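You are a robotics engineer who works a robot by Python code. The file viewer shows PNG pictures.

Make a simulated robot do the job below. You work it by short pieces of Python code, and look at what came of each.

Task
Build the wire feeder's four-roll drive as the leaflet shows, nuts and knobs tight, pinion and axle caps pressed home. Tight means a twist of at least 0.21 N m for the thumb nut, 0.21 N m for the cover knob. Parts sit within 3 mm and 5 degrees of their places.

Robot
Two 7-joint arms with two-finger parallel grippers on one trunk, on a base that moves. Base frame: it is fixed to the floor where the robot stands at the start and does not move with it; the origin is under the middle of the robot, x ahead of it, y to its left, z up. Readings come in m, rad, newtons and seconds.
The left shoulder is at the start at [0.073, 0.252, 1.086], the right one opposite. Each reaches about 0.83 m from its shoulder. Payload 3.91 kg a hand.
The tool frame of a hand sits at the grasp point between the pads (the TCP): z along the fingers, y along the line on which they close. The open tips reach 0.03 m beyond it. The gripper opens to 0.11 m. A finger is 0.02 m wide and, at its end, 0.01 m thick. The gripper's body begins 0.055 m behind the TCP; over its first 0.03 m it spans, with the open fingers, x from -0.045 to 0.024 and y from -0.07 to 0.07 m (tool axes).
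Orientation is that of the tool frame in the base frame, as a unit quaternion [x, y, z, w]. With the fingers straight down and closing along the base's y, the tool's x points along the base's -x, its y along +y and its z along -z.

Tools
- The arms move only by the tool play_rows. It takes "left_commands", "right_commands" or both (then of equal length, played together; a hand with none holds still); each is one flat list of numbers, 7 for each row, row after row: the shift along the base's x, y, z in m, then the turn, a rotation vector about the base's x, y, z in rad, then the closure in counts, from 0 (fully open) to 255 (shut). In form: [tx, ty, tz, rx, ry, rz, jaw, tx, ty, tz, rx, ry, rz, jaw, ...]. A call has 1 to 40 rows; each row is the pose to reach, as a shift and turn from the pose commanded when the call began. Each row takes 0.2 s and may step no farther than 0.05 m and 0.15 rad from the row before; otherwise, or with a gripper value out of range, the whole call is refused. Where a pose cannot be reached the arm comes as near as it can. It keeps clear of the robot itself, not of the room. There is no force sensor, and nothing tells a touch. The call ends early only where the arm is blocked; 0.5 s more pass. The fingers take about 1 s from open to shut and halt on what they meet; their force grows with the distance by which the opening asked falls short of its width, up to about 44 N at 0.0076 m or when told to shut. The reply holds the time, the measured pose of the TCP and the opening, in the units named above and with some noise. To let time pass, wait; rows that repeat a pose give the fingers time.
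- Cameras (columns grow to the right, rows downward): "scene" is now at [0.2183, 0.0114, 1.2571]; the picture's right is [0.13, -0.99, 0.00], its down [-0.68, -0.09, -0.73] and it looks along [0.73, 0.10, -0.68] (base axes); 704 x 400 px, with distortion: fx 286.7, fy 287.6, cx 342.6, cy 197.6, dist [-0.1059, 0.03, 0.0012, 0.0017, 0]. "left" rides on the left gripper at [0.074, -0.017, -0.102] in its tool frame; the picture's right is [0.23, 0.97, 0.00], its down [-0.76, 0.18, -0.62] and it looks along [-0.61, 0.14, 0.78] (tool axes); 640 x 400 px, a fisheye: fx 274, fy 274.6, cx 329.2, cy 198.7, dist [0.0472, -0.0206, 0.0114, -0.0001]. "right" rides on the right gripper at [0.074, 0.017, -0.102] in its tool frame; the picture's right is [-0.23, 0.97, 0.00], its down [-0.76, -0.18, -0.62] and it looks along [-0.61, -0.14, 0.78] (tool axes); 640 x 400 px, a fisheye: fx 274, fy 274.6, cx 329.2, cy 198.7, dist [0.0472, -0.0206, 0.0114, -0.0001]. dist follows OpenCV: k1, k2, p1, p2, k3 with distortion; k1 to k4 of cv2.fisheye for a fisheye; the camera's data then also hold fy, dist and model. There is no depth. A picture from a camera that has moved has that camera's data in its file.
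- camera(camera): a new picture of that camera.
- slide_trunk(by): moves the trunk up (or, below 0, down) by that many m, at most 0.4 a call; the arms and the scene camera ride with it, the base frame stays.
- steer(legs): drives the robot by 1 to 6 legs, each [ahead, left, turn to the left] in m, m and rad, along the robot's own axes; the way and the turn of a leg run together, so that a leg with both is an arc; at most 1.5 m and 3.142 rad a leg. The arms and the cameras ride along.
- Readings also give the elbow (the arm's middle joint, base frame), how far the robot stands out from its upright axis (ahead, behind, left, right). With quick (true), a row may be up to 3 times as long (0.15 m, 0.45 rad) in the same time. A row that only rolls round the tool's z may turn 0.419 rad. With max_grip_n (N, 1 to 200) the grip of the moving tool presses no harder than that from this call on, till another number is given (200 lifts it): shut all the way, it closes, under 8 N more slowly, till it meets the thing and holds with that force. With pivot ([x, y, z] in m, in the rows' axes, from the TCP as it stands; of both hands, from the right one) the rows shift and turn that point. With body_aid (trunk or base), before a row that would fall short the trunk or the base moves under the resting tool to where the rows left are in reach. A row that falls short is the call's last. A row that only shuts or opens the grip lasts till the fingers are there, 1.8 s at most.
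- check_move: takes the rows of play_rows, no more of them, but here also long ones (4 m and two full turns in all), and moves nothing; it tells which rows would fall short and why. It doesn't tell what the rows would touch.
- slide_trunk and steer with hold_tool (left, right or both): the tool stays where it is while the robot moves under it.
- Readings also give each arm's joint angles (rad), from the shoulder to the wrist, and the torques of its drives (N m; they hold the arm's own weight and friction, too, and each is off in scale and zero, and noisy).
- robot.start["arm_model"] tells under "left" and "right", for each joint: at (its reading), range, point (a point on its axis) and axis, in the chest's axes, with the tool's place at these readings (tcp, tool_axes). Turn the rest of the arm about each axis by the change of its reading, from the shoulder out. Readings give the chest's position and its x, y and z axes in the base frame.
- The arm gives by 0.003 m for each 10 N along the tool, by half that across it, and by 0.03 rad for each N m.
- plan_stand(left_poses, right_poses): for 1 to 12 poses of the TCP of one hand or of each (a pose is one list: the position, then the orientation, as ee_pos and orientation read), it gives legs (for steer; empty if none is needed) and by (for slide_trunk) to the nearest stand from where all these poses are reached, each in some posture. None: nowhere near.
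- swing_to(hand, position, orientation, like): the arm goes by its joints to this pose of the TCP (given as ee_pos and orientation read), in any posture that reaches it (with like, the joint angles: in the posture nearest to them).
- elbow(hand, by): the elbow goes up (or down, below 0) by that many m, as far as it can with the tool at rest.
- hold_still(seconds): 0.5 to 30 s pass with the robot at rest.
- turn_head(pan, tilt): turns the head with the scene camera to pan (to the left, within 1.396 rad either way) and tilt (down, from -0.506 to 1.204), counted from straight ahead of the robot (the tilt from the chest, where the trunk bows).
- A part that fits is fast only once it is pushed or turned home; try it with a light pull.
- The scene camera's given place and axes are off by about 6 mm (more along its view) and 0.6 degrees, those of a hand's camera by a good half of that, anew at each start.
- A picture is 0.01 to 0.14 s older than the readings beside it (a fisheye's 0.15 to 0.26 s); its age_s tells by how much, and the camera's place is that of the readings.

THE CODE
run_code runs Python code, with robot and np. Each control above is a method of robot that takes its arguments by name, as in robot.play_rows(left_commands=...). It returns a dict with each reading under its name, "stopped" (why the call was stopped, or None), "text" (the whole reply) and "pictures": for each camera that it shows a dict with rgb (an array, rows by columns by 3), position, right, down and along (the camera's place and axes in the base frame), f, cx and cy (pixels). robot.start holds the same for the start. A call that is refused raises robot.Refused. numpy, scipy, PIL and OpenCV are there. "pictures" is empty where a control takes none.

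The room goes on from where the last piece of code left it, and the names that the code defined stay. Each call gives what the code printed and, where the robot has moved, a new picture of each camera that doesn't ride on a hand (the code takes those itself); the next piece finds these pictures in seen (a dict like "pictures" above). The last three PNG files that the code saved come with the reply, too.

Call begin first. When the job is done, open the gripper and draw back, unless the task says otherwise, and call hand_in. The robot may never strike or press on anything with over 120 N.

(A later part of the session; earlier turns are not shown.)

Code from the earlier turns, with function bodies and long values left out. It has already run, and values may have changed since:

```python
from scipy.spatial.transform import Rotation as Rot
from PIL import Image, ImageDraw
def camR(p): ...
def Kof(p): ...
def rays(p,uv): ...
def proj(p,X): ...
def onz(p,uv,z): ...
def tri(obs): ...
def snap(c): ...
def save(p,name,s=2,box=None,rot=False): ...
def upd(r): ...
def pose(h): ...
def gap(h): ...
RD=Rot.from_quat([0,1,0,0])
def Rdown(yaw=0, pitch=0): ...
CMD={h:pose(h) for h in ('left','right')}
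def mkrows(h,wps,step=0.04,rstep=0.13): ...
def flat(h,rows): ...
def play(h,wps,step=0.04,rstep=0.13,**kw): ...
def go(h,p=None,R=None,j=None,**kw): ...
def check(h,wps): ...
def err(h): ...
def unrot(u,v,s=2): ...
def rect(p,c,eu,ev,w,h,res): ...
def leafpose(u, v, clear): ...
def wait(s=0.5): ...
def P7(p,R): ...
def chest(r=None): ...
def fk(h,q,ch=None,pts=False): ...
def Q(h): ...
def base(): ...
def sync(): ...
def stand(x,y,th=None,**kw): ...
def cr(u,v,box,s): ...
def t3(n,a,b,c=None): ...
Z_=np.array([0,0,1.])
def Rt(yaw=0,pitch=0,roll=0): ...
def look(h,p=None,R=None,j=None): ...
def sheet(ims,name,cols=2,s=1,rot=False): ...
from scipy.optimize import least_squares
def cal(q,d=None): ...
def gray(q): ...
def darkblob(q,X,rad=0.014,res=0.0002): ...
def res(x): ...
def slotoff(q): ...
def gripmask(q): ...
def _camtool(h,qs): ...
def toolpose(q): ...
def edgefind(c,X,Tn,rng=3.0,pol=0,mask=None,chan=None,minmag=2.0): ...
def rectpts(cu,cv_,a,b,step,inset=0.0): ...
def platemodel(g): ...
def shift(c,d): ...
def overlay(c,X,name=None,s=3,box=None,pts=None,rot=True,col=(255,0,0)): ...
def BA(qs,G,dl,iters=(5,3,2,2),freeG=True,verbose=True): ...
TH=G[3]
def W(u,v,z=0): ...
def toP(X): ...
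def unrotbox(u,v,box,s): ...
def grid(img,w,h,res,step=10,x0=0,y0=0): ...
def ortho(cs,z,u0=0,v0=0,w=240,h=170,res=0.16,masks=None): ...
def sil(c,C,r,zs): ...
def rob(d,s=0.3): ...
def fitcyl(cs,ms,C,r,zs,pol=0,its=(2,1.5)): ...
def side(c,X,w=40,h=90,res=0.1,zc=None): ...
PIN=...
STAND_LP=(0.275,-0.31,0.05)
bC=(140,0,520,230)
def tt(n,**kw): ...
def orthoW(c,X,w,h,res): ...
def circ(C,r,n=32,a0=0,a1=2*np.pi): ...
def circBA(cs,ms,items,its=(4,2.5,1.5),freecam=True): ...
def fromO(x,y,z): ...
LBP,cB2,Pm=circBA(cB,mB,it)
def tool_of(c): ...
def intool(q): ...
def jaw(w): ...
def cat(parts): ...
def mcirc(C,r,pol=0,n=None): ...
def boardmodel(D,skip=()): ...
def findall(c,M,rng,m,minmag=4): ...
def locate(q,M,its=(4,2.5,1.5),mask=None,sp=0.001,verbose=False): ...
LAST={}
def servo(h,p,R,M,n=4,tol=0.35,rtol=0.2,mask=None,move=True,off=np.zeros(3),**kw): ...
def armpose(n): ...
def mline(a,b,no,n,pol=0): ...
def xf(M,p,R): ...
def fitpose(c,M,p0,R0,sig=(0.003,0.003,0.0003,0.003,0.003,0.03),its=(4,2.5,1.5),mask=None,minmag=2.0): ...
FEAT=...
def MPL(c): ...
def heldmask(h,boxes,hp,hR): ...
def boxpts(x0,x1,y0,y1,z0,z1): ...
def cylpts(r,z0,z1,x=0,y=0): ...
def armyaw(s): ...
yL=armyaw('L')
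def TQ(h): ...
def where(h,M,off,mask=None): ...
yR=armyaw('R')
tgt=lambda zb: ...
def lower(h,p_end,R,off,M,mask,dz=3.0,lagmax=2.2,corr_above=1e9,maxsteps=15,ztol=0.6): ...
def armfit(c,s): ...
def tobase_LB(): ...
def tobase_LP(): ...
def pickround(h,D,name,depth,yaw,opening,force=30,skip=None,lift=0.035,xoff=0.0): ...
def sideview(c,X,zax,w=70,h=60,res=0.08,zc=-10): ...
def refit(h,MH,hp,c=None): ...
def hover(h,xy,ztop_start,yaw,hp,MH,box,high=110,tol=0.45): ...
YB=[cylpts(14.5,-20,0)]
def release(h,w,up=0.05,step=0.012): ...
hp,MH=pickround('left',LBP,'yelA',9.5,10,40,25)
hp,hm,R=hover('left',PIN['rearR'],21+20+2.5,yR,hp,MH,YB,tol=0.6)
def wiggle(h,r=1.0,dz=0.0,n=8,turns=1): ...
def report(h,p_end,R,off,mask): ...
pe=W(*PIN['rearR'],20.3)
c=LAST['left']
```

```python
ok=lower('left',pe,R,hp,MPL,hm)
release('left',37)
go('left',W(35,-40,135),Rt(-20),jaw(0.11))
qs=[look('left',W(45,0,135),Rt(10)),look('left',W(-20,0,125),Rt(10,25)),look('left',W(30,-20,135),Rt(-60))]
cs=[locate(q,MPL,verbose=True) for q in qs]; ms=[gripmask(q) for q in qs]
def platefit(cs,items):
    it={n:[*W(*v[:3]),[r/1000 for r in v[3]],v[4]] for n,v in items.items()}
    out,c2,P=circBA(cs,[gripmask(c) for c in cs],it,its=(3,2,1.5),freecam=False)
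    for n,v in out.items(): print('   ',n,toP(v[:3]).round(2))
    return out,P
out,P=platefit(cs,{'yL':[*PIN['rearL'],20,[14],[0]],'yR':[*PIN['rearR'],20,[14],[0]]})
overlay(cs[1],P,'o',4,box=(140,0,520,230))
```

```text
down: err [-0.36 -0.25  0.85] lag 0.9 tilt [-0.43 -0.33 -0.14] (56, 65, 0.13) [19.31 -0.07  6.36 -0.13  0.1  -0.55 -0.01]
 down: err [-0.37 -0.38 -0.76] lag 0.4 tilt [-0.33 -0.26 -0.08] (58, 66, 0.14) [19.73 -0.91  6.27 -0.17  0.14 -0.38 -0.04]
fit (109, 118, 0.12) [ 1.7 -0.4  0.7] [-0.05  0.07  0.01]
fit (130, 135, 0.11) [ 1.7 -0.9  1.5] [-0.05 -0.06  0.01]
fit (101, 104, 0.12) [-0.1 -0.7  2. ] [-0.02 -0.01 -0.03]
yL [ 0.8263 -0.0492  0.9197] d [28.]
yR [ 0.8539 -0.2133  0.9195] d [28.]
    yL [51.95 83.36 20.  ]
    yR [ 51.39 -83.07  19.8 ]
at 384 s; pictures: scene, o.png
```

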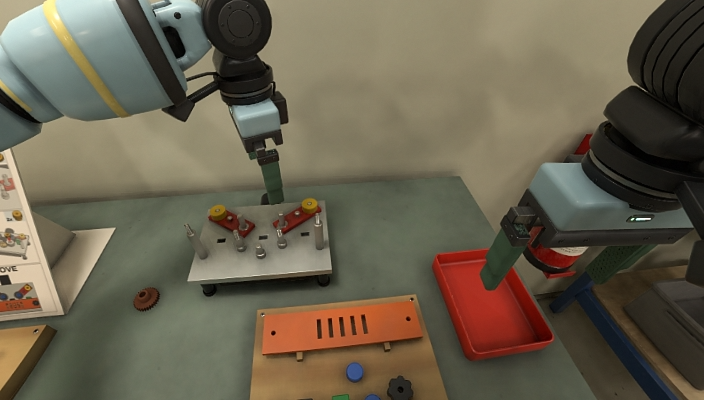

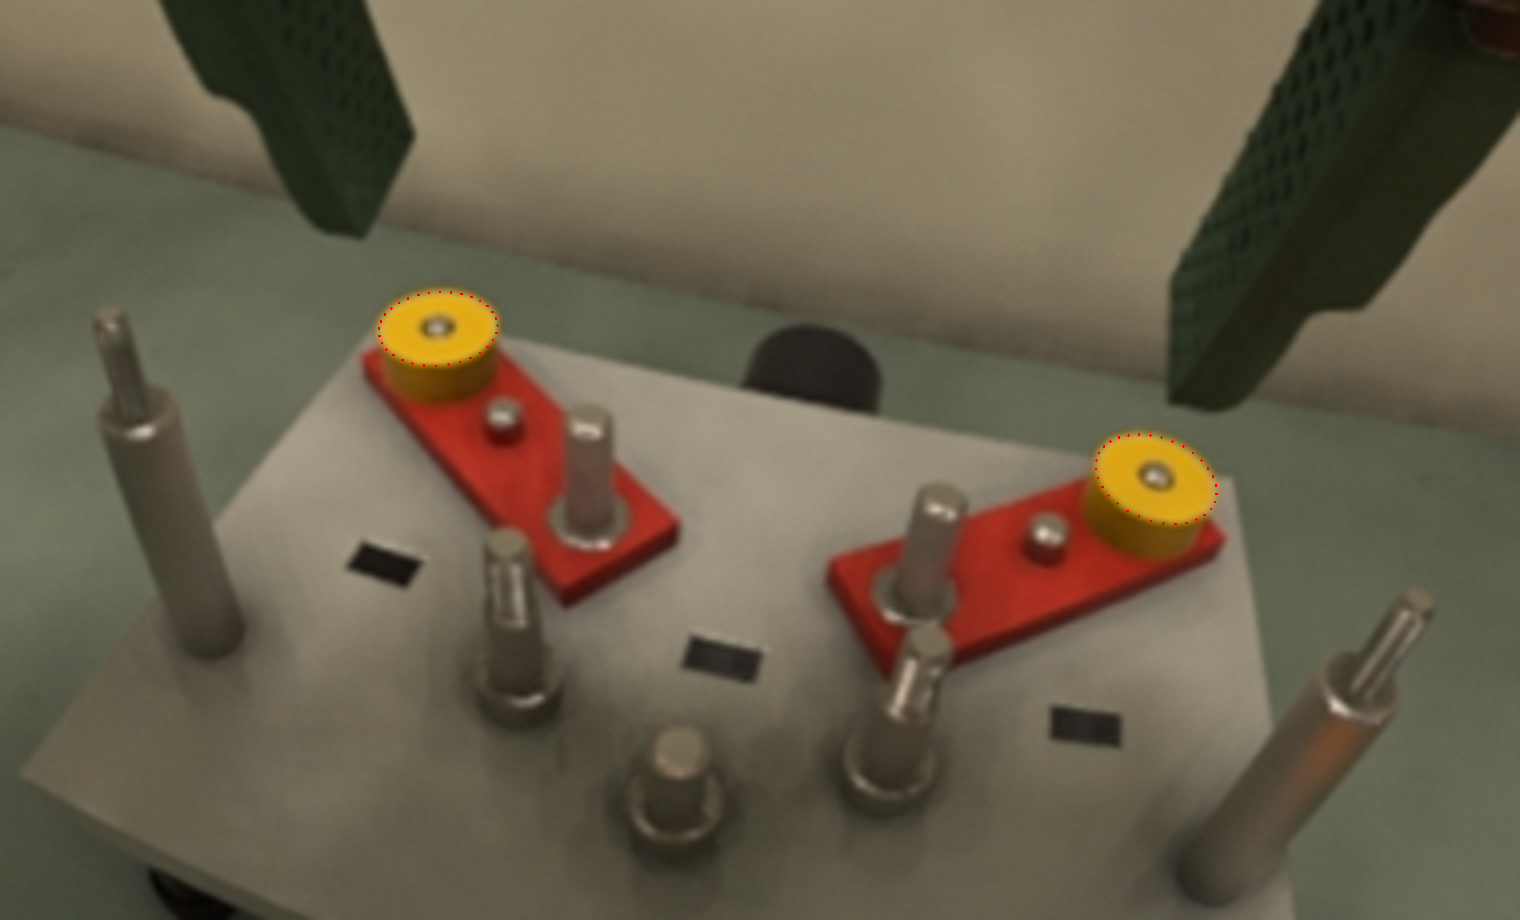

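```python
for n in('yL','yR'): FEAT['extra'][n]=mcirc(out[n][:3],out[n][3][0],0,24)
go('left',[0.62,-0.06,1.07],Rt(0))
STAND_RB=(0.10,-0.10,0.17); STAND_RP=(0.235,-0.09,0.17)
stand(*STAND_RB)
views=[((0.56,-0.30,1.0),10,0),((0.62,-0.31,1.02),10,0),((0.60,-0.29,0.99),10,30),((0.56,-0.30,1.0),-80,0),((0.56,-0.27,0.98),-80,35),((0.55,-0.33,1.0),65,0),((0.56,-0.35,0.99),70,30),((0.52,-0.33,1.0),10,0),((0.55,-0.31,1.0),-150,0)]
wps=[(np.array(p),Rt(y,pi)) for p,y,pi in views]
a=check('right',wps); print(a)
if a.startswith('every'):
    BR_=[look('right',p,R) for p,R in wps]; go('right',[0.52,-0.33,1.02],Rt(-70)); go('right',None,Rt(10))
    save(BR_[0],'r0',4,box=bC,rot=True); save(BR_[2],'r1',4,box=bC,rot=True); save(BR_[4],'r2',4,box=bC,rot=True)
```

```text
base [ 0.0966 -0.0951  0.169 ]
right hand would fall short: row 23, 24, 25, 26 (row 23: joint 7 at its end (1 is at the shoulder); short by 0.002 m and 0.087 rad; another posture of the arm reaches the last pose; with body_aid the robot looks for a place from which the rows are in reach)
at 389 s; pictures: scene
```

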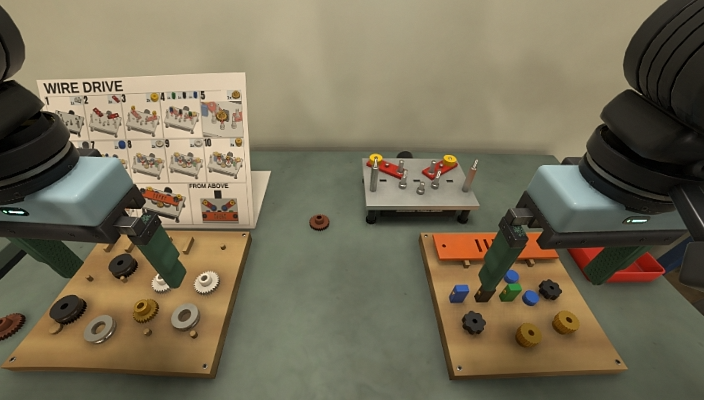

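```python
views=[((0.56,-0.30,1.0),10,0),((0.62,-0.31,1.02),10,0),((0.60,-0.29,0.99),10,30),((0.56,-0.30,1.0),-80,0),((0.56,-0.27,0.98),-80,35),((0.55,-0.33,1.0),48,0),((0.58,-0.33,0.99),45,30),((0.52,-0.33,1.0),10,0),((0.55,-0.31,1.0),-150,0)]
wps=[(np.array(p),Rt(y,pi)) for p,y,pi in views]
a=check('right',wps); print(a)
if a.startswith('every'):
    BR_=[look('right',p,R) for p,R in wps]; go('right',[0.52,-0.33,1.02],Rt(-70)); go('right',None,Rt(10))
    save(BR_[0],'r0',4,box=bC,rot=True); save(BR_[2],'r1',4,box=bC,rot=True); save(BR_[4],'r2',4,box=bC,rot=True)
```

```text
every row is in reach
at 420 s; pictures: scene, r0.png, r1.png, r2.png
```

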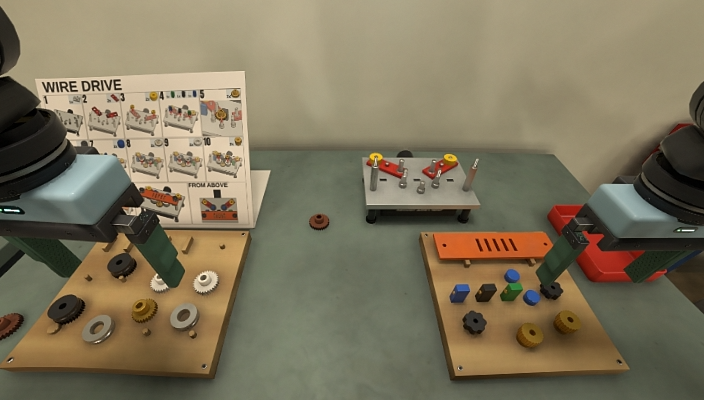

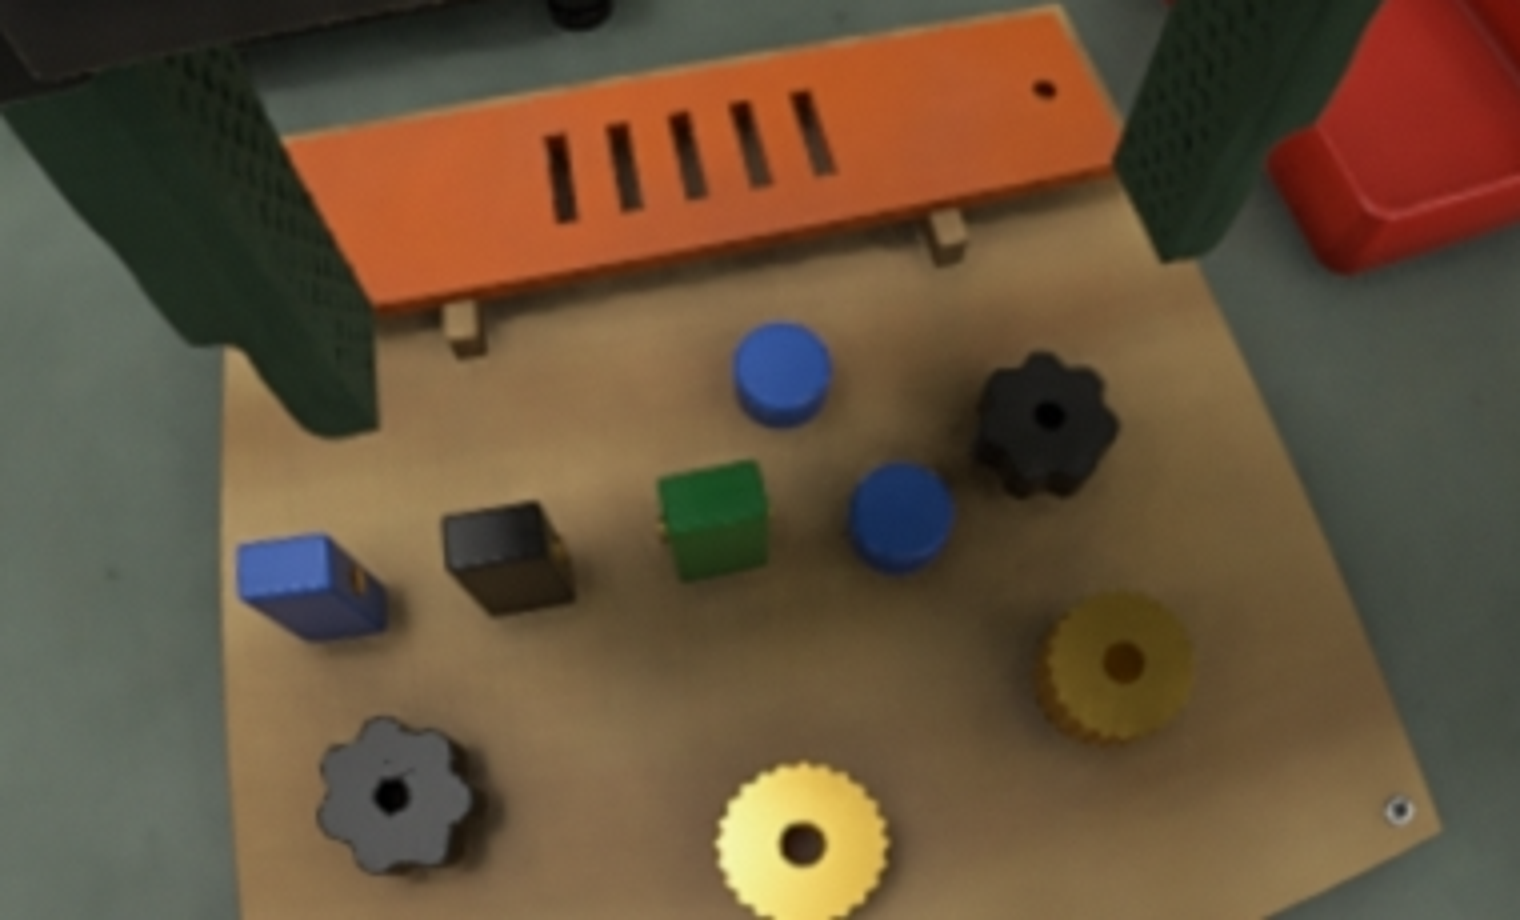

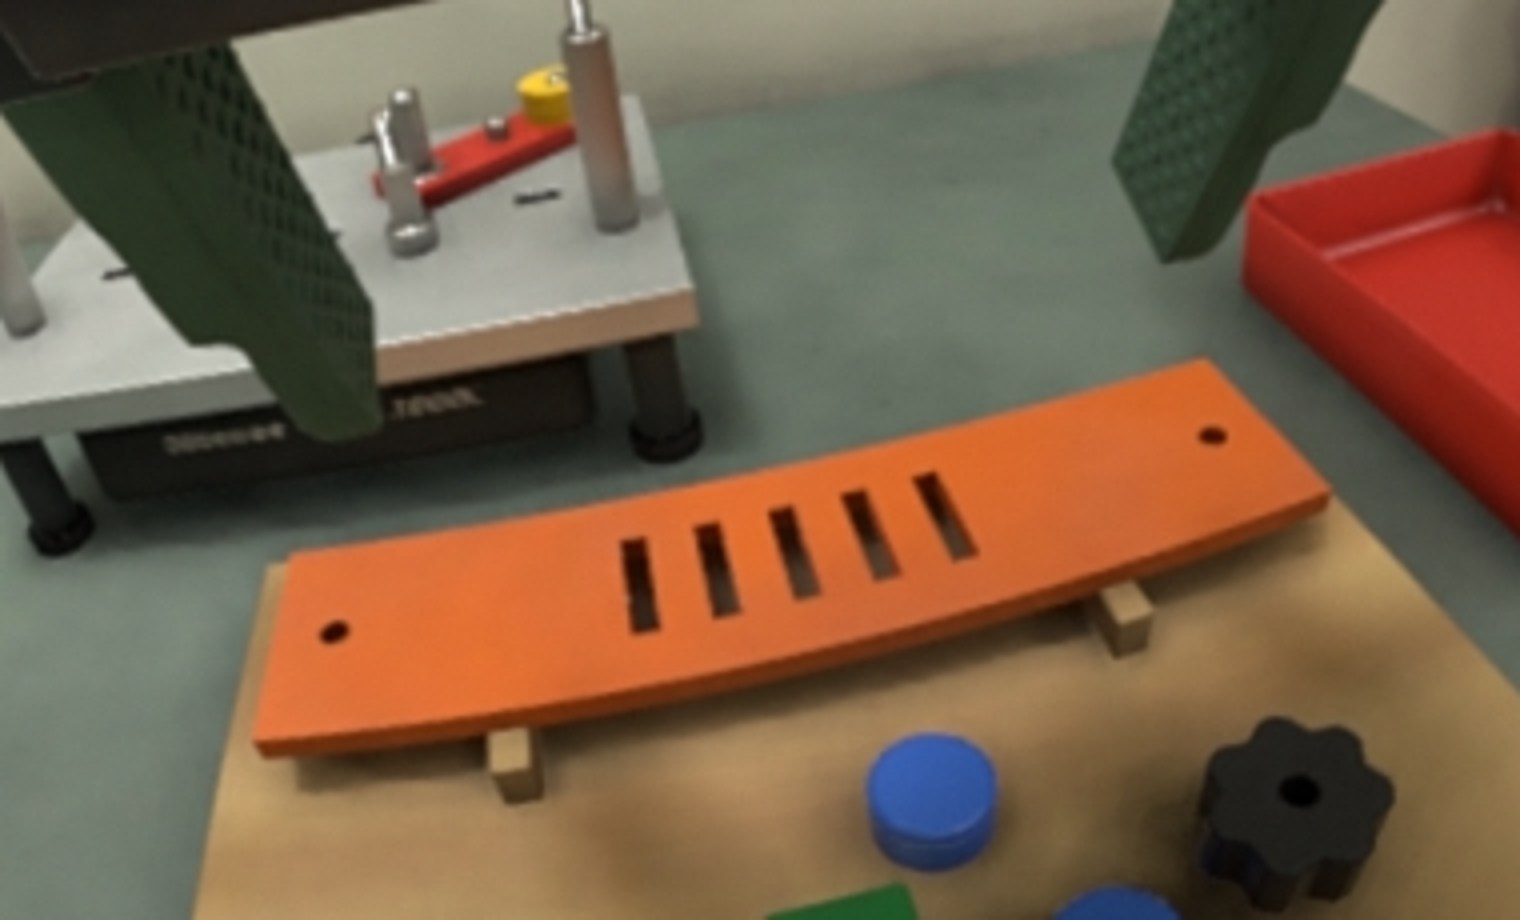

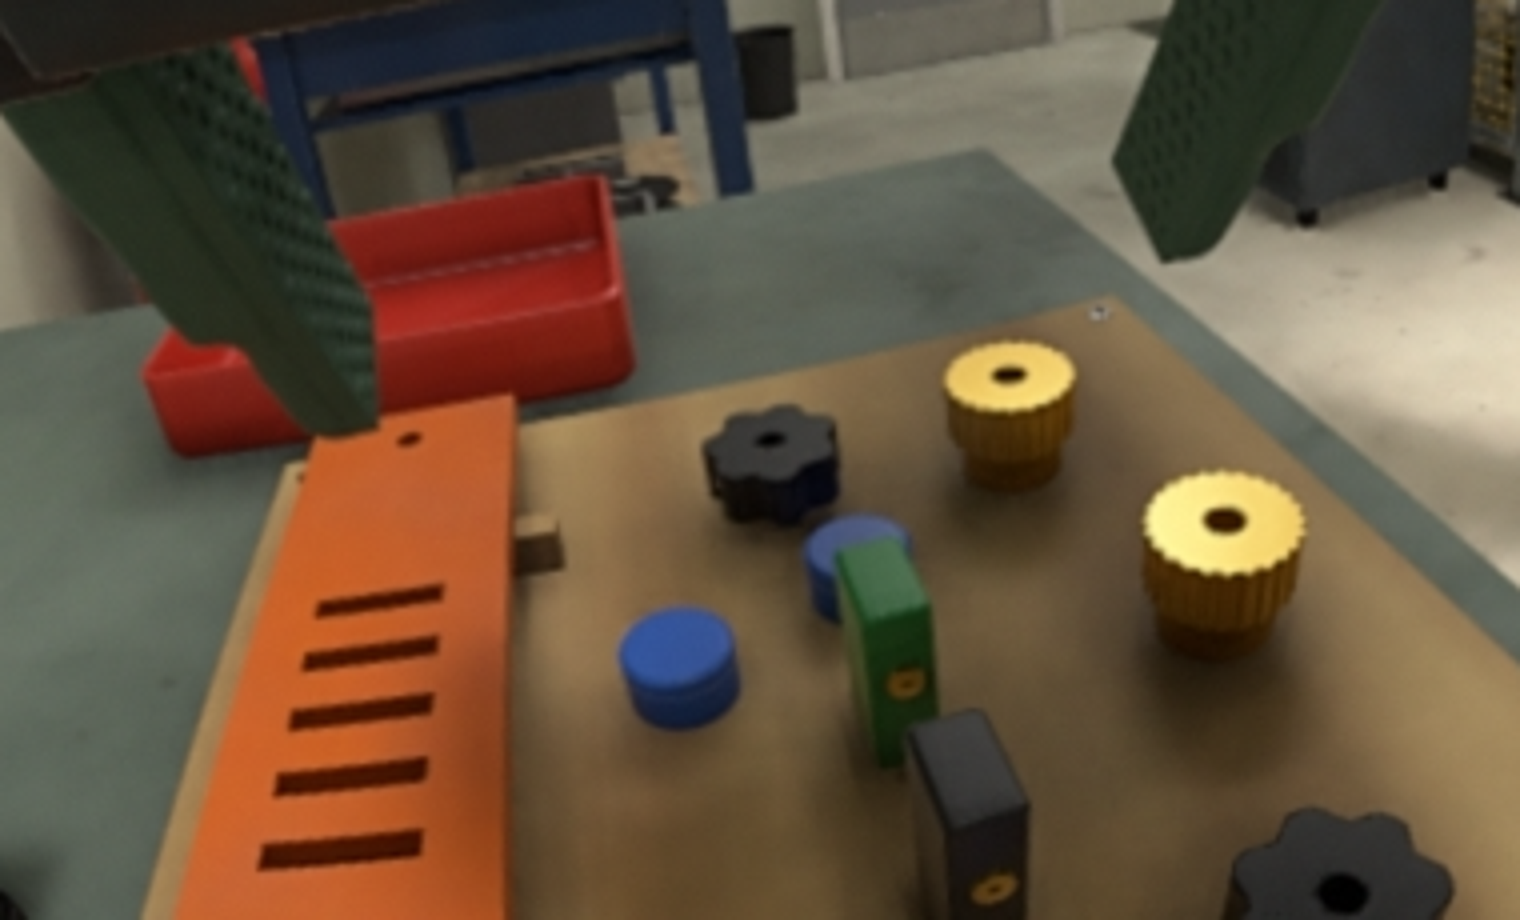

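```python
cB=[cal(q) for q in BR_]; I={}
I['capA']=tt('capA',v0=(782,369),v2=(932,780),v4=(679,650))
I['capB']=tt('capB',v0=(902,510),v4=(858,549))
I['knobA']=tt('knobA',v0=(1049,414),v2=(1299,789),v4=(771,438))
I['knobB']=tt('knobB',v0=(391,796),v4=(1342,892))
I['nutA']=tt('nutA',v0=(1123,662),v4=(1009,374))
I['nutB']=tt('nutB',v0=(802,844),v4=(1224,519))
I['covR']=tt('covR',v0=(1044,89),v2=(1212,435),v4=(408,438))
I['covL']=onz(cB[2],unrotbox(334,631,bC,4),I['covR'][2]); print(I['covL'])
I['green']=tt('green',v0=(710,494),v4=(882,577))
I['black']=tt('black',v0=(494,536),v4=(968,767))
I['blue']=onz(cB[0],unrotbox(284,569,bC,4),I['black'][2]); print(I['blue'])
tt('screw',v0=(1399,809),v4=(1099,313))
it={'capA':[*I['capA'],[0.011],[0]],'capB':[*I['capB'],[0.011],[0]],'knobA':[*I['knobA'],[0.003],[1]],'knobB':[*I['knobB'],[0.003],[1]],'nutA':[*I['nutA'],[0.004,0.015],[1,0]],'nutB':[*I['nutB'],[0.004,0.015],[1,0]],'covR':[*I['covR'],[0.0033],[1]],'covL':[*I['covL'],[0.0033],[1]]}
mR=[gripmask(q) for q in BR_]
RBP,cR2,Pm=circBA(cB,mR,it)
overlay(cR2[7],Pm,'o',4,box=bC); save(BR_[6],'o2',4,box=bC,rot=True); save(BR_[8],'o3',4,box=bC,rot=True)
```

```text
capA [ 0.5943 -0.3029  0.8767] 3.0
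capB [ 0.5581 -0.3253  0.8769] 0.5
knobA [ 0.5743 -0.3586  0.8852] 1.8
knobB [ 0.5011 -0.2234  0.8844] 0.0
nutA [ 0.5185 -0.3621  0.8904] 0.4
nutB [ 0.4915 -0.2992  0.8904] 0.2
covR [ 0.6659 -0.3772  0.8833] 0.9
[ 0.6355 -0.1895  0.8833]
green [ 0.5553 -0.2861  0.9027] 0.4
black [ 0.5483 -0.2456  0.902 ] 0.6
[ 0.5411 -0.2046  0.902 ]
screw [ 0.4775 -0.4278  0.8654] 0.5
capA [ 0.5944 -0.3035  0.8772] d [21.3]
capB [ 0.5584 -0.3261  0.8775] d [21.3]
knobA [ 0.5744 -0.3596  0.8841] d [6.4]
knobB [ 0.5013 -0.2242  0.8843] d [6.5]
nutA [ 0.5186 -0.3633  0.89  ] d [ 8. 29.]
nutB [ 0.4916 -0.3002  0.8901] d [ 7.9 29.2]
covR [ 0.666  -0.378   0.8828] d [5.9]
covL [ 0.6351 -0.1888  0.8818] d [5.8]
at 420 s; pictures: o.png, o2.png, o3.png
```

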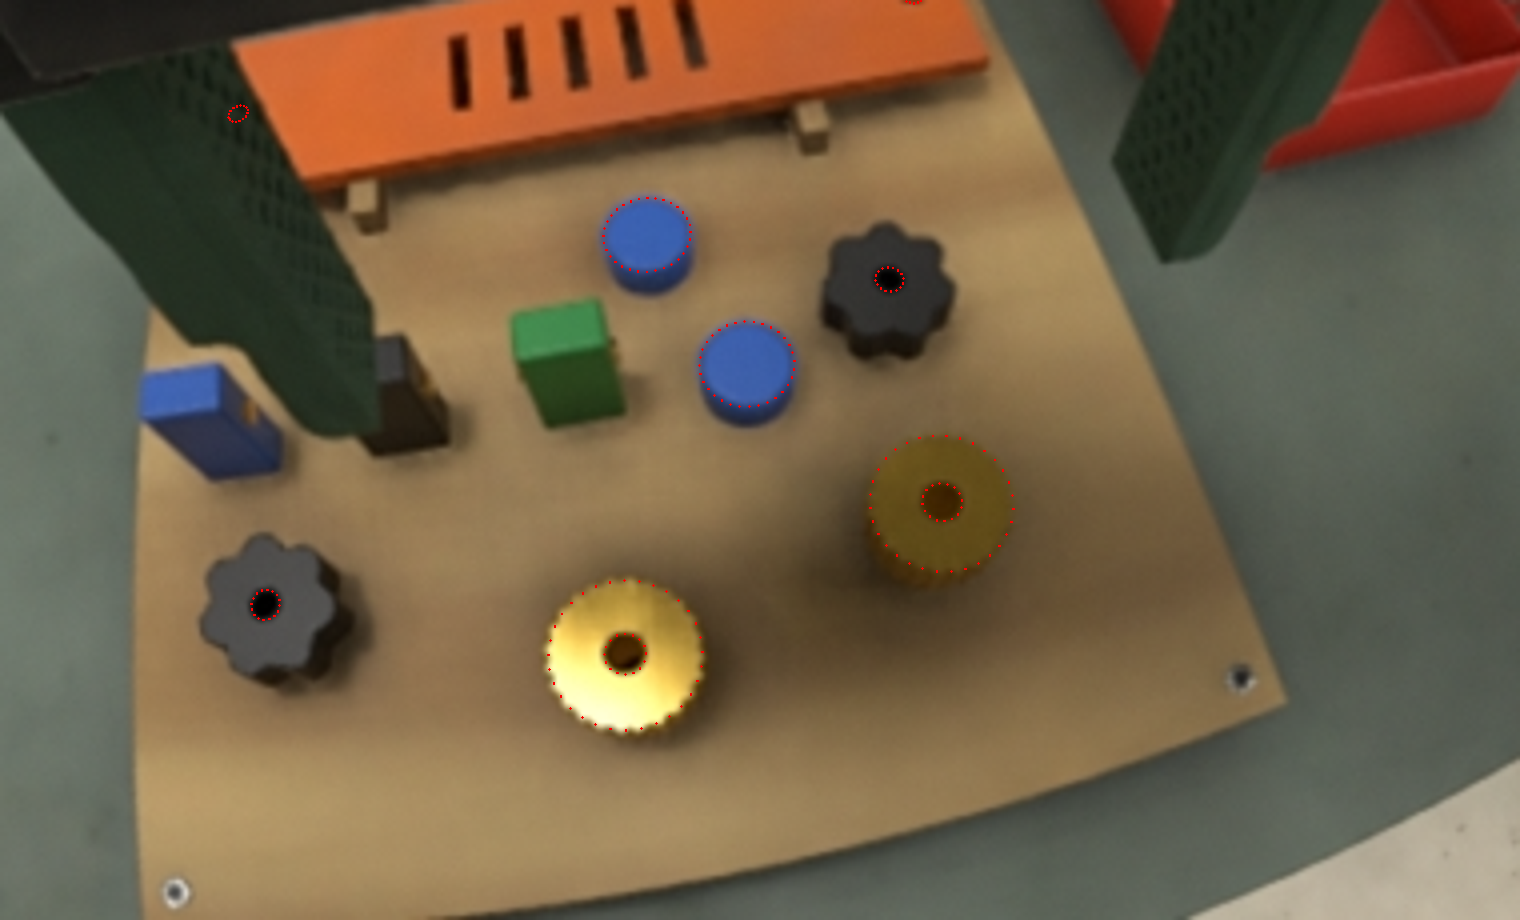

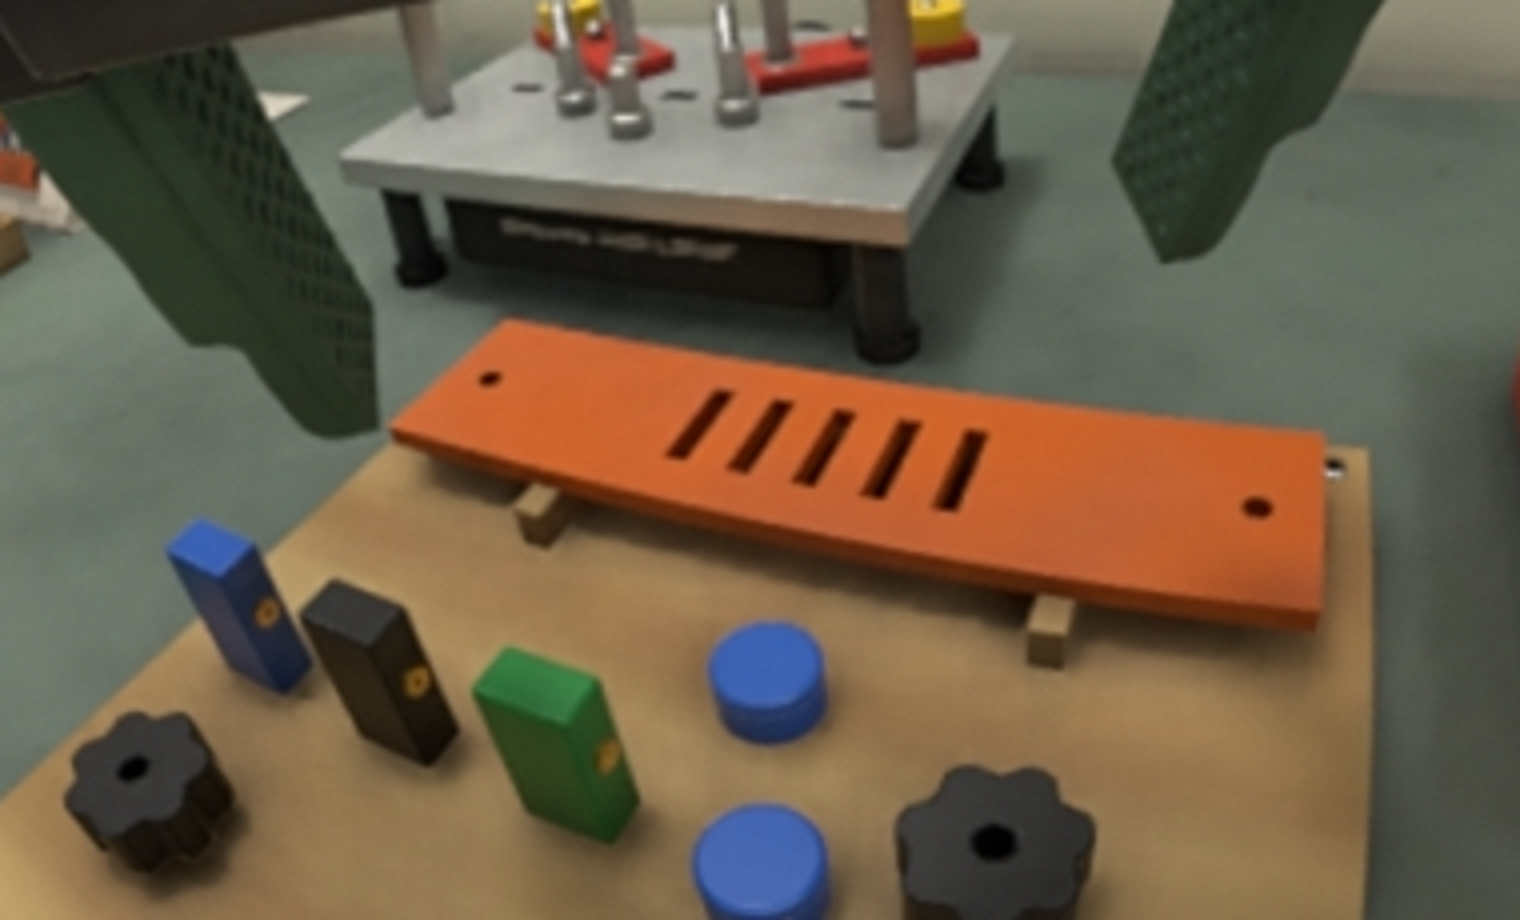

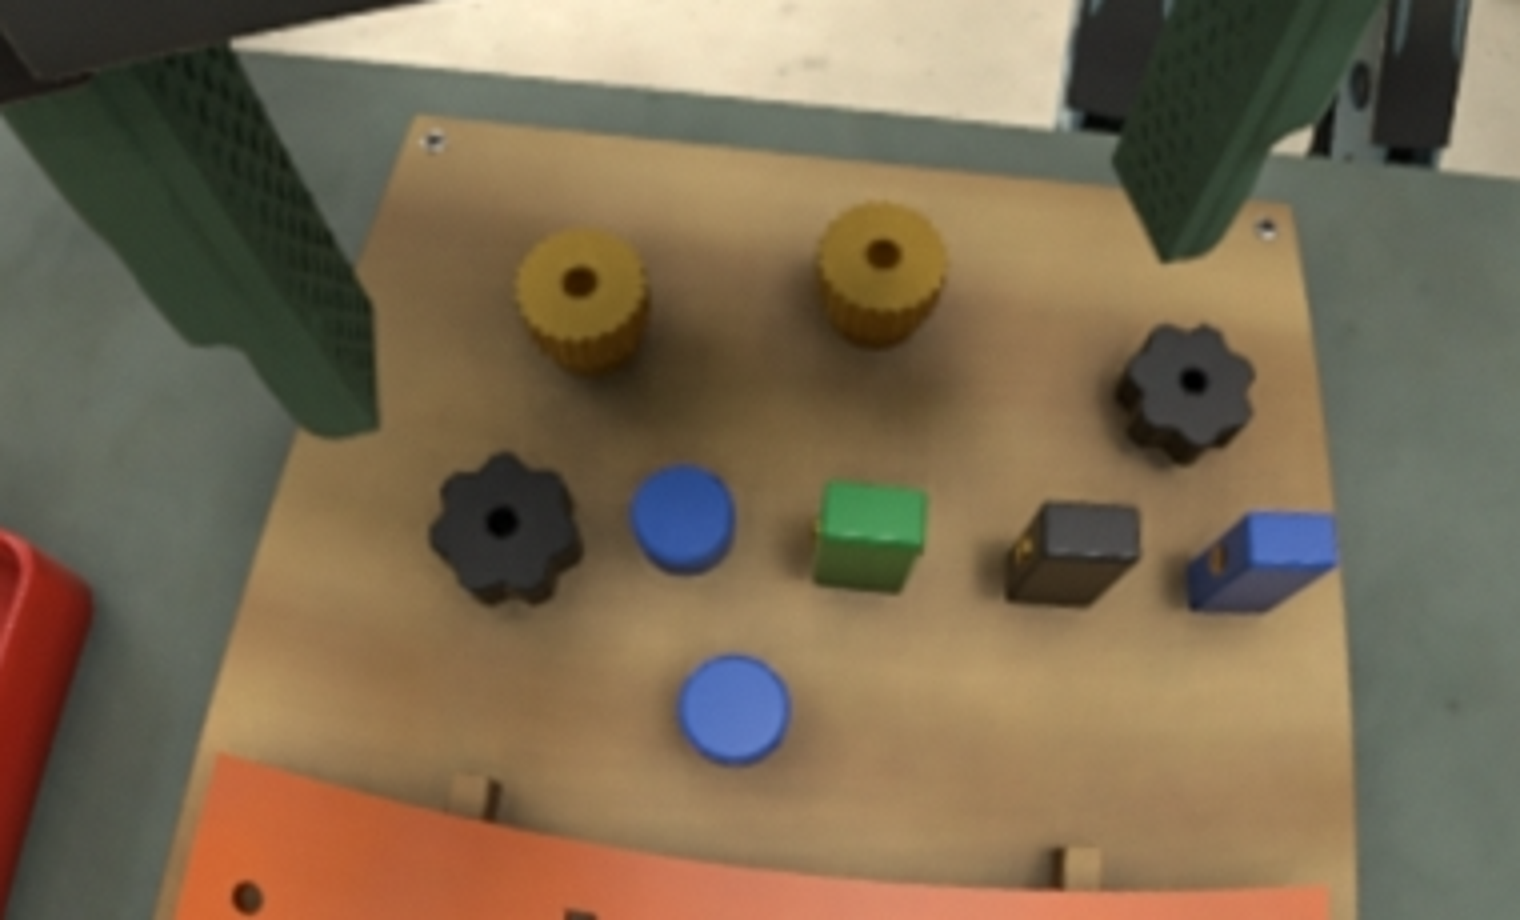

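```python
def mrect(a,b,step,inset,pol=0):
    P,Tg,No=rectpts(0,0,a,b,step,inset); return P,Tg,No,np.full(len(P),pol)
def fitrect(cs,ms,X,yaw,a,b,step=(4,7),inset=0.002,its=(3,2,1.5)):
    x=np.r_[X,yaw,a,b]; mod=lambda x: xf(mrect(x[4],x[5],step,inset),x[:3],Rot.from_euler('z',x[3]))
    for rng in its:
        E=[findall(c,mod(x),rng,m) for c,m in zip(cs,ms)]
        f=lambda x: np.concatenate([rob(((proj(c,mod(x)[0])-e)*n).sum(1)[ok]) for c,(e,n,ok) in zip(cs,E)])
        s=least_squares(f,x,x_scale=0.001); x=s.x
    print(x[:3],np.degrees(x[3]).round(2),(x[4:]*1000).round(1),len(s.fun),np.median(abs(s.fun))*0.3); return x,mod(x)
GD={}; GM={}
for n in('green','black','blue'): GD[n],GM[n]=fitrect(cR2,mR,I[n]+[0,-0.0008,0],TH,0.012,0.020)
cc=(np.array(RBP['covR'][:3])+np.array(RBP['covL'][:3]))/2; d=np.array(RBP['covL'][:3])-np.array(RBP['covR'][:3]); print(np.linalg.norm(d),np.degrees(np.arctan2(d[1],d[0]))-90)
print(toP(onz(cR2[2],[unrotbox(*p,bC,4) for p in [(254,740),(290,553),(1207,358),(1331,492)]],0.8825))-toP(cc))
overlay(cR2[8],np.vstack([m[0] for m in GM.values()]),'o',4,box=bC)
Image.fromarray(np.hstack([side(cR2[6],GD['green'][:3]-[0,0,0.038],40,60),side(cR2[4],np.array(RBP['nutB'][:3])-[0,0,0.026],40,60),side(cR2[4],np.array(RBP['knobA'][:3])-[0,0,0.020],40,60),side(cR2[2],np.array(RBP['capA'][:3])-[0,0,0.013],30,60)])).save('o2.png')
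```

```text
[ 0.5554 -0.2875  0.9027] 10.18 [10.9 18.9] 172 0.23995416784126872
[ 0.5484 -0.2464  0.903 ] 10.16 [10.7 19.2] 139 0.23434861922996486
[ 0.5417 -0.2049  0.9024] 10.23 [11.1 18.7] 83 0.18896396109313332
0.19176749676344207 9.275062927671527
[[ -26.633   109.0111    0.1975]
 [  27.3183  109.5684    0.1975]
 [  25.8358 -110.5394    0.1975]
 [ -28.2375 -109.1165    0.1975]]
at 420 s; pictures: o.png, o2.png
```

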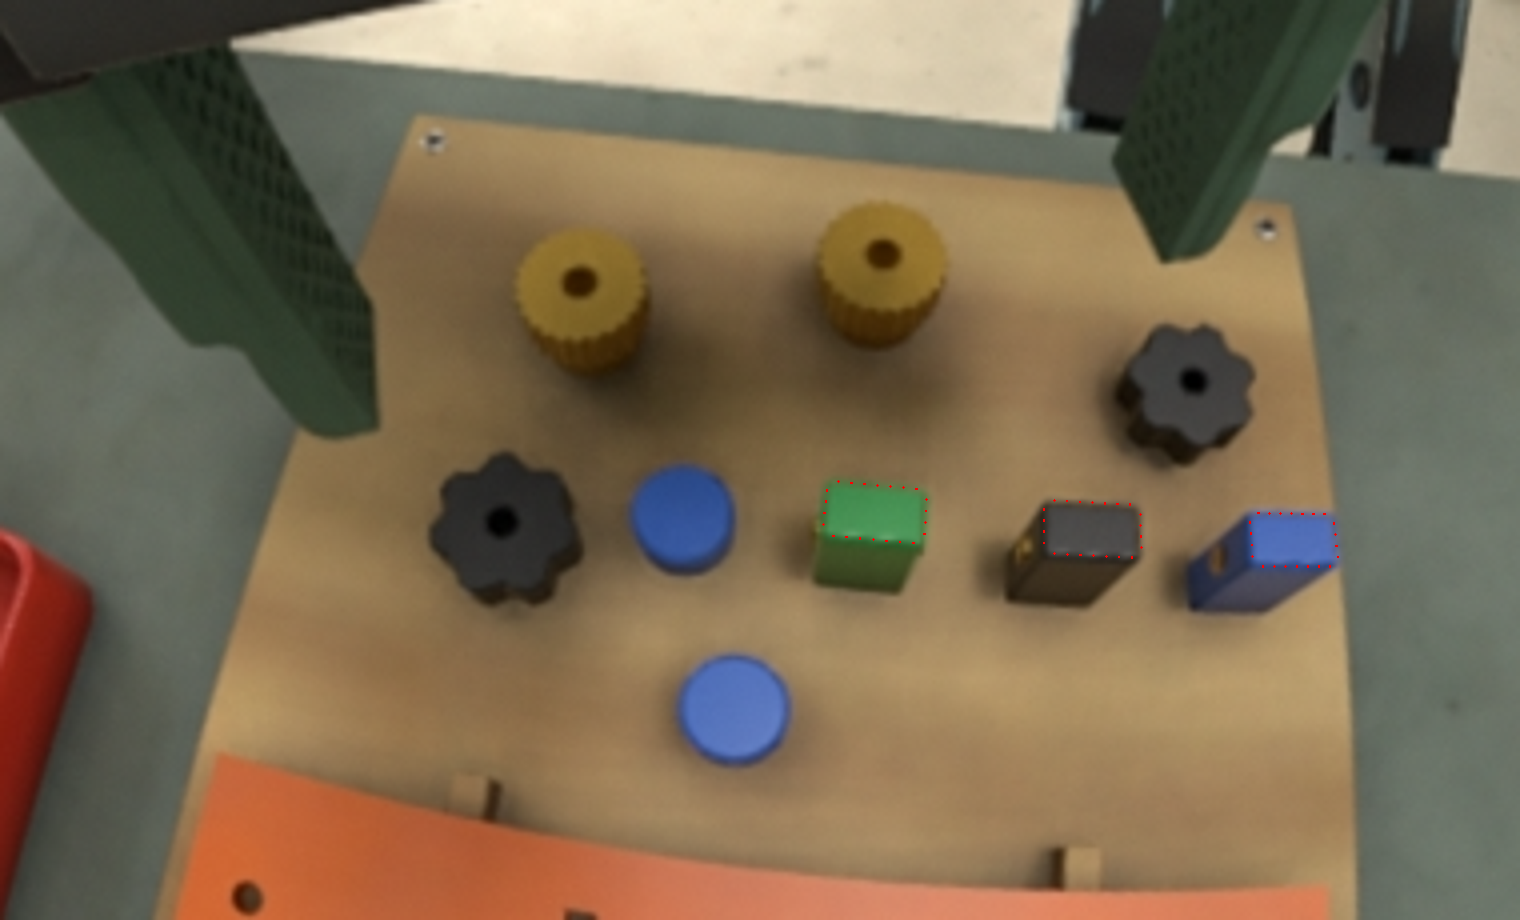

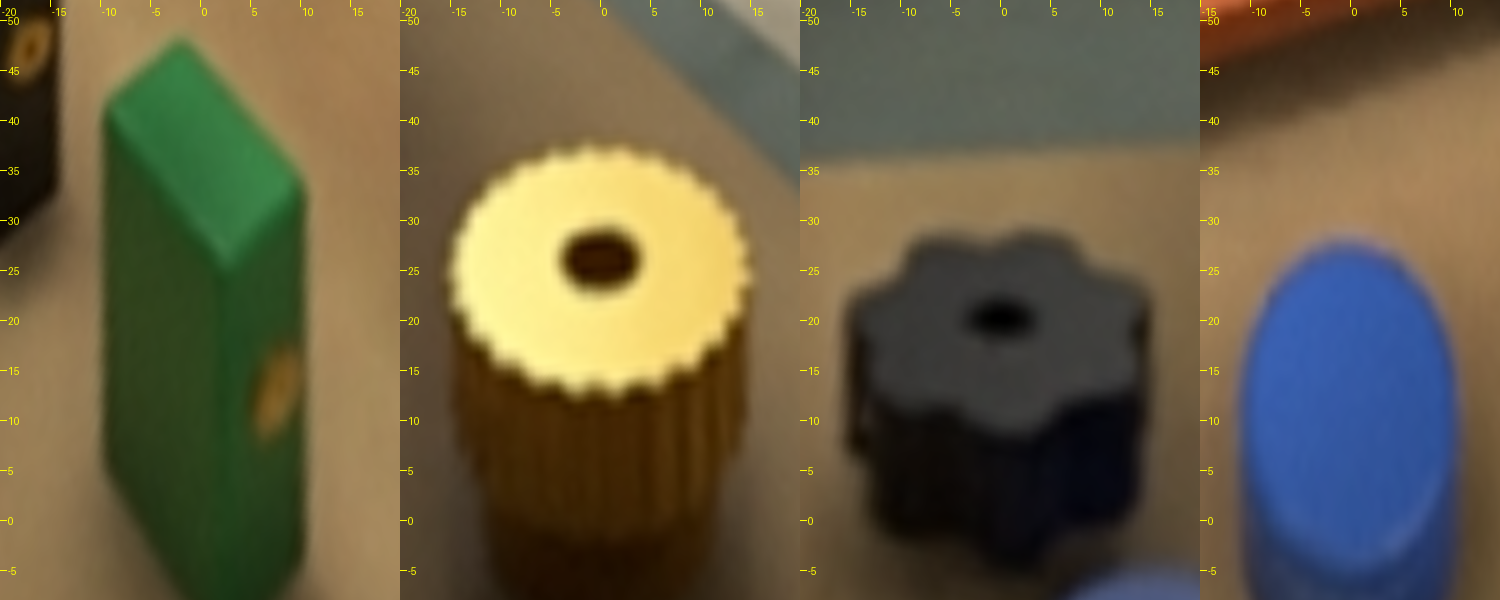

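```python
GONE_R=set()
COV=dict(c=cc,yaw=np.radians(9.275))
def MRB():
    parts=[boardmodel(RBP,GONE_R)] if set(RBP)-GONE_R else []
    parts+=[GM[n] for n in GM if n not in GONE_R]
    return cat(parts)
def pickguide(n):
    h='right'; top=GD[n][:3]; R=Rt(10.2-90); gp=top+[0,0,0.03-0.016]
    a=check(h,[(gp+[0,0,0.08],R),(gp,R)])
    if not a.startswith('every'): print(a); raise Exception('reach')
    go(h,gp+[0,0,0.08],R,jaw(0.026))
    servo(h,gp+[0,0,0.03],R,MRB(),tol=0.8,n=2,rtol=0.35)
    servo(h,gp,R,MRB(),step=0.015,tol=0.6,n=3,rtol=0.35)
    go(h,j=255,max_grip_n=25); print('gap',gap(h))
    GONE_R.add(n)
    q=look(h); c=locate(q,MRB(),verbose=True); tp,tR=tool_of(c)
    h0=tR.inv().apply(top-tp); print('top in tool',h0*1000,TQ(h))
    for k in range(3):
        go(h,CMD[h][0]+[0,0,0.004]); print(TQ(h))
    go(h,CMD[h][0]+[0,0,0.03],step=0.01); q2=look(h); print('gap',gap(h))
    M=mrect(0.019,0.011,(7,4),0.002); P=np.vstack([xf(M,h0*[1,0,1],RD)[0],xf(M,h0*[1,0,1]+[0,0,0.038],RD)[0]])
    a=overlay(intool(q),P,None,4,box=(230,40,420,230)); b=overlay(intool(q2),P,None,4,box=(230,40,420,230)); sheet([a,b],'held')
    return h0*[1,0,1]
LAST['rightbias']=0
hp=pickguide('green')
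```

```text
servo [-4.39  0.02  0.22] [ 0.36  0.01 -0.02] (104, 136, 0.19)
 servo [-0.09  0.38  0.61] [-0.06 -0.09 -0.03] (107, 139, 0.22)
 servo [ 0.55  2.02 -0.44] [-0.13 -0.07 -0.03] (84, 120, 0.21)
 servo [ 0.28 -0.77 -0.59] [ 0.49 -0.01  0.07] (89, 117, 0.26)
 servo [ 0.82 -1.06 -0.2 ] [-0.02 -0.09  0.  ] (85, 114, 0.25)
 servo [-0.18 -1.17 -0.28] [ 0.01 -0.05  0.02] (85, 113, 0.24)
gap 0.0108
fit (82, 100, 0.21) [-0.  -0.3  1.1] [-0.01  0.08 -0.12]
top in tool [-0.3696 -0.3146 14.2607] [13.24 -2.25  7.05  0.19 -0.04 -0.07 -0.1 ]
[13.66 -2.14  7.18  0.33  0.05 -0.01 -0.13]
[13.46 -2.35  7.11  0.18  0.04 -0.11 -0.12]
[13.46 -2.32  6.94 -0.05 -0.03 -0.08 -0.09]
gap 0.0108
at 435 s; pictures: scene, held.png
```

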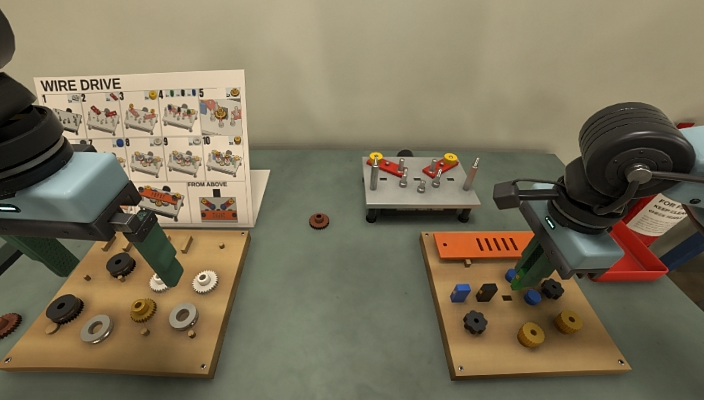

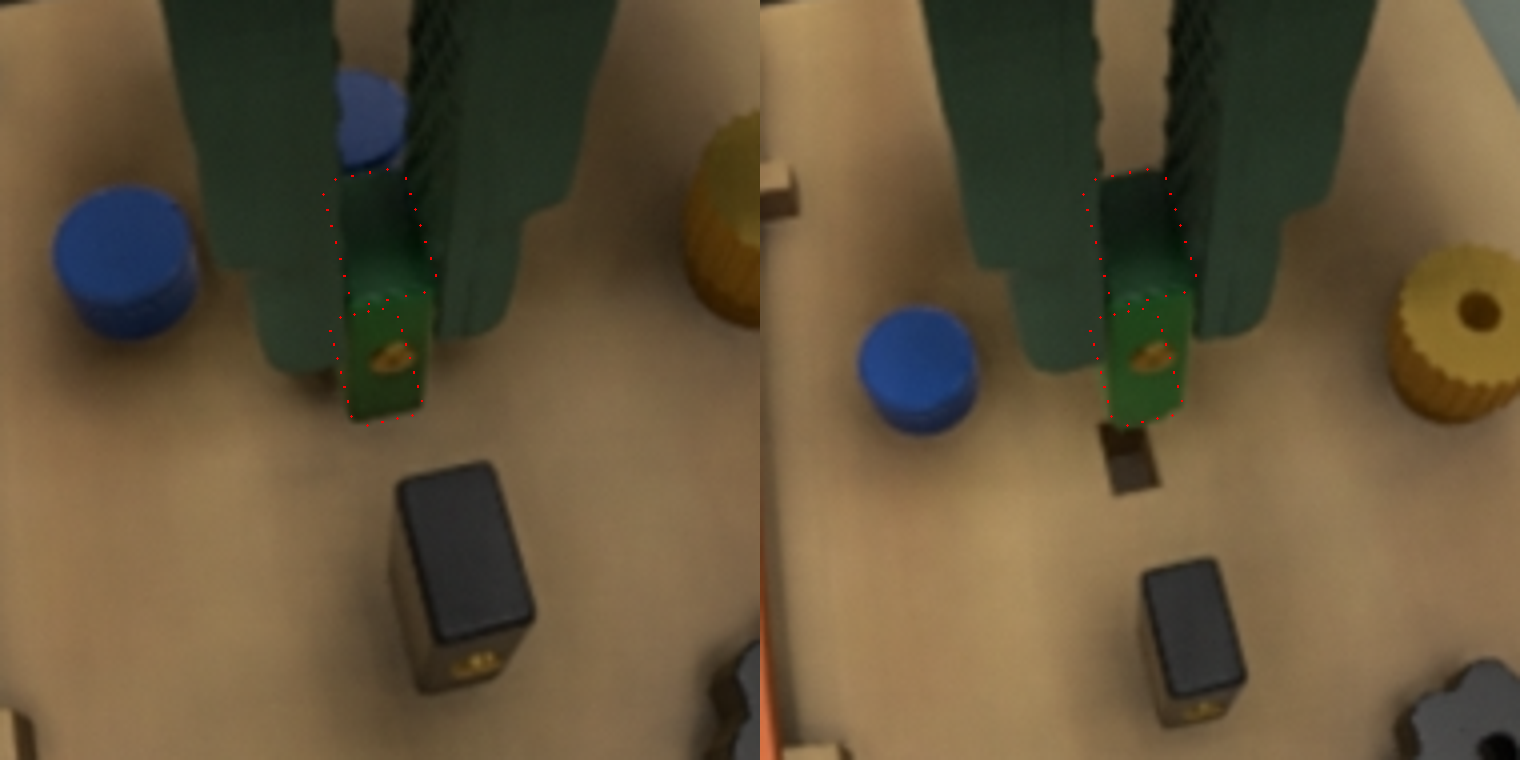

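```python
go('right',[0.53,-0.29,1.03],Rt(10))
Rs=Rot.from_euler('z',10,degrees=True)*Rot.from_euler('x',88,degrees=True)*RD
ims=[]
print(check('right',[([0.48,-0.07,1.14],Rs)]))
for a in (45,-45):
    go('right',[0.48,-0.07,1.14],Rs*Rot.from_euler('z',a,degrees=True)); wait()
    s_=snap('scene'); tp,tR=pose('right'); X=tp+tR.apply(hp)
    ims.append(sideview(s_,X,-tR.apply([0,0,1]),50,70,0.08,-25))
Image.fromarray(np.hstack(ims)).save('o.png')
```

```text
every row is in reach
view angle -5.171823857220292
view angle -5.569165071233606
at 445 s; pictures: scene, o.png
```

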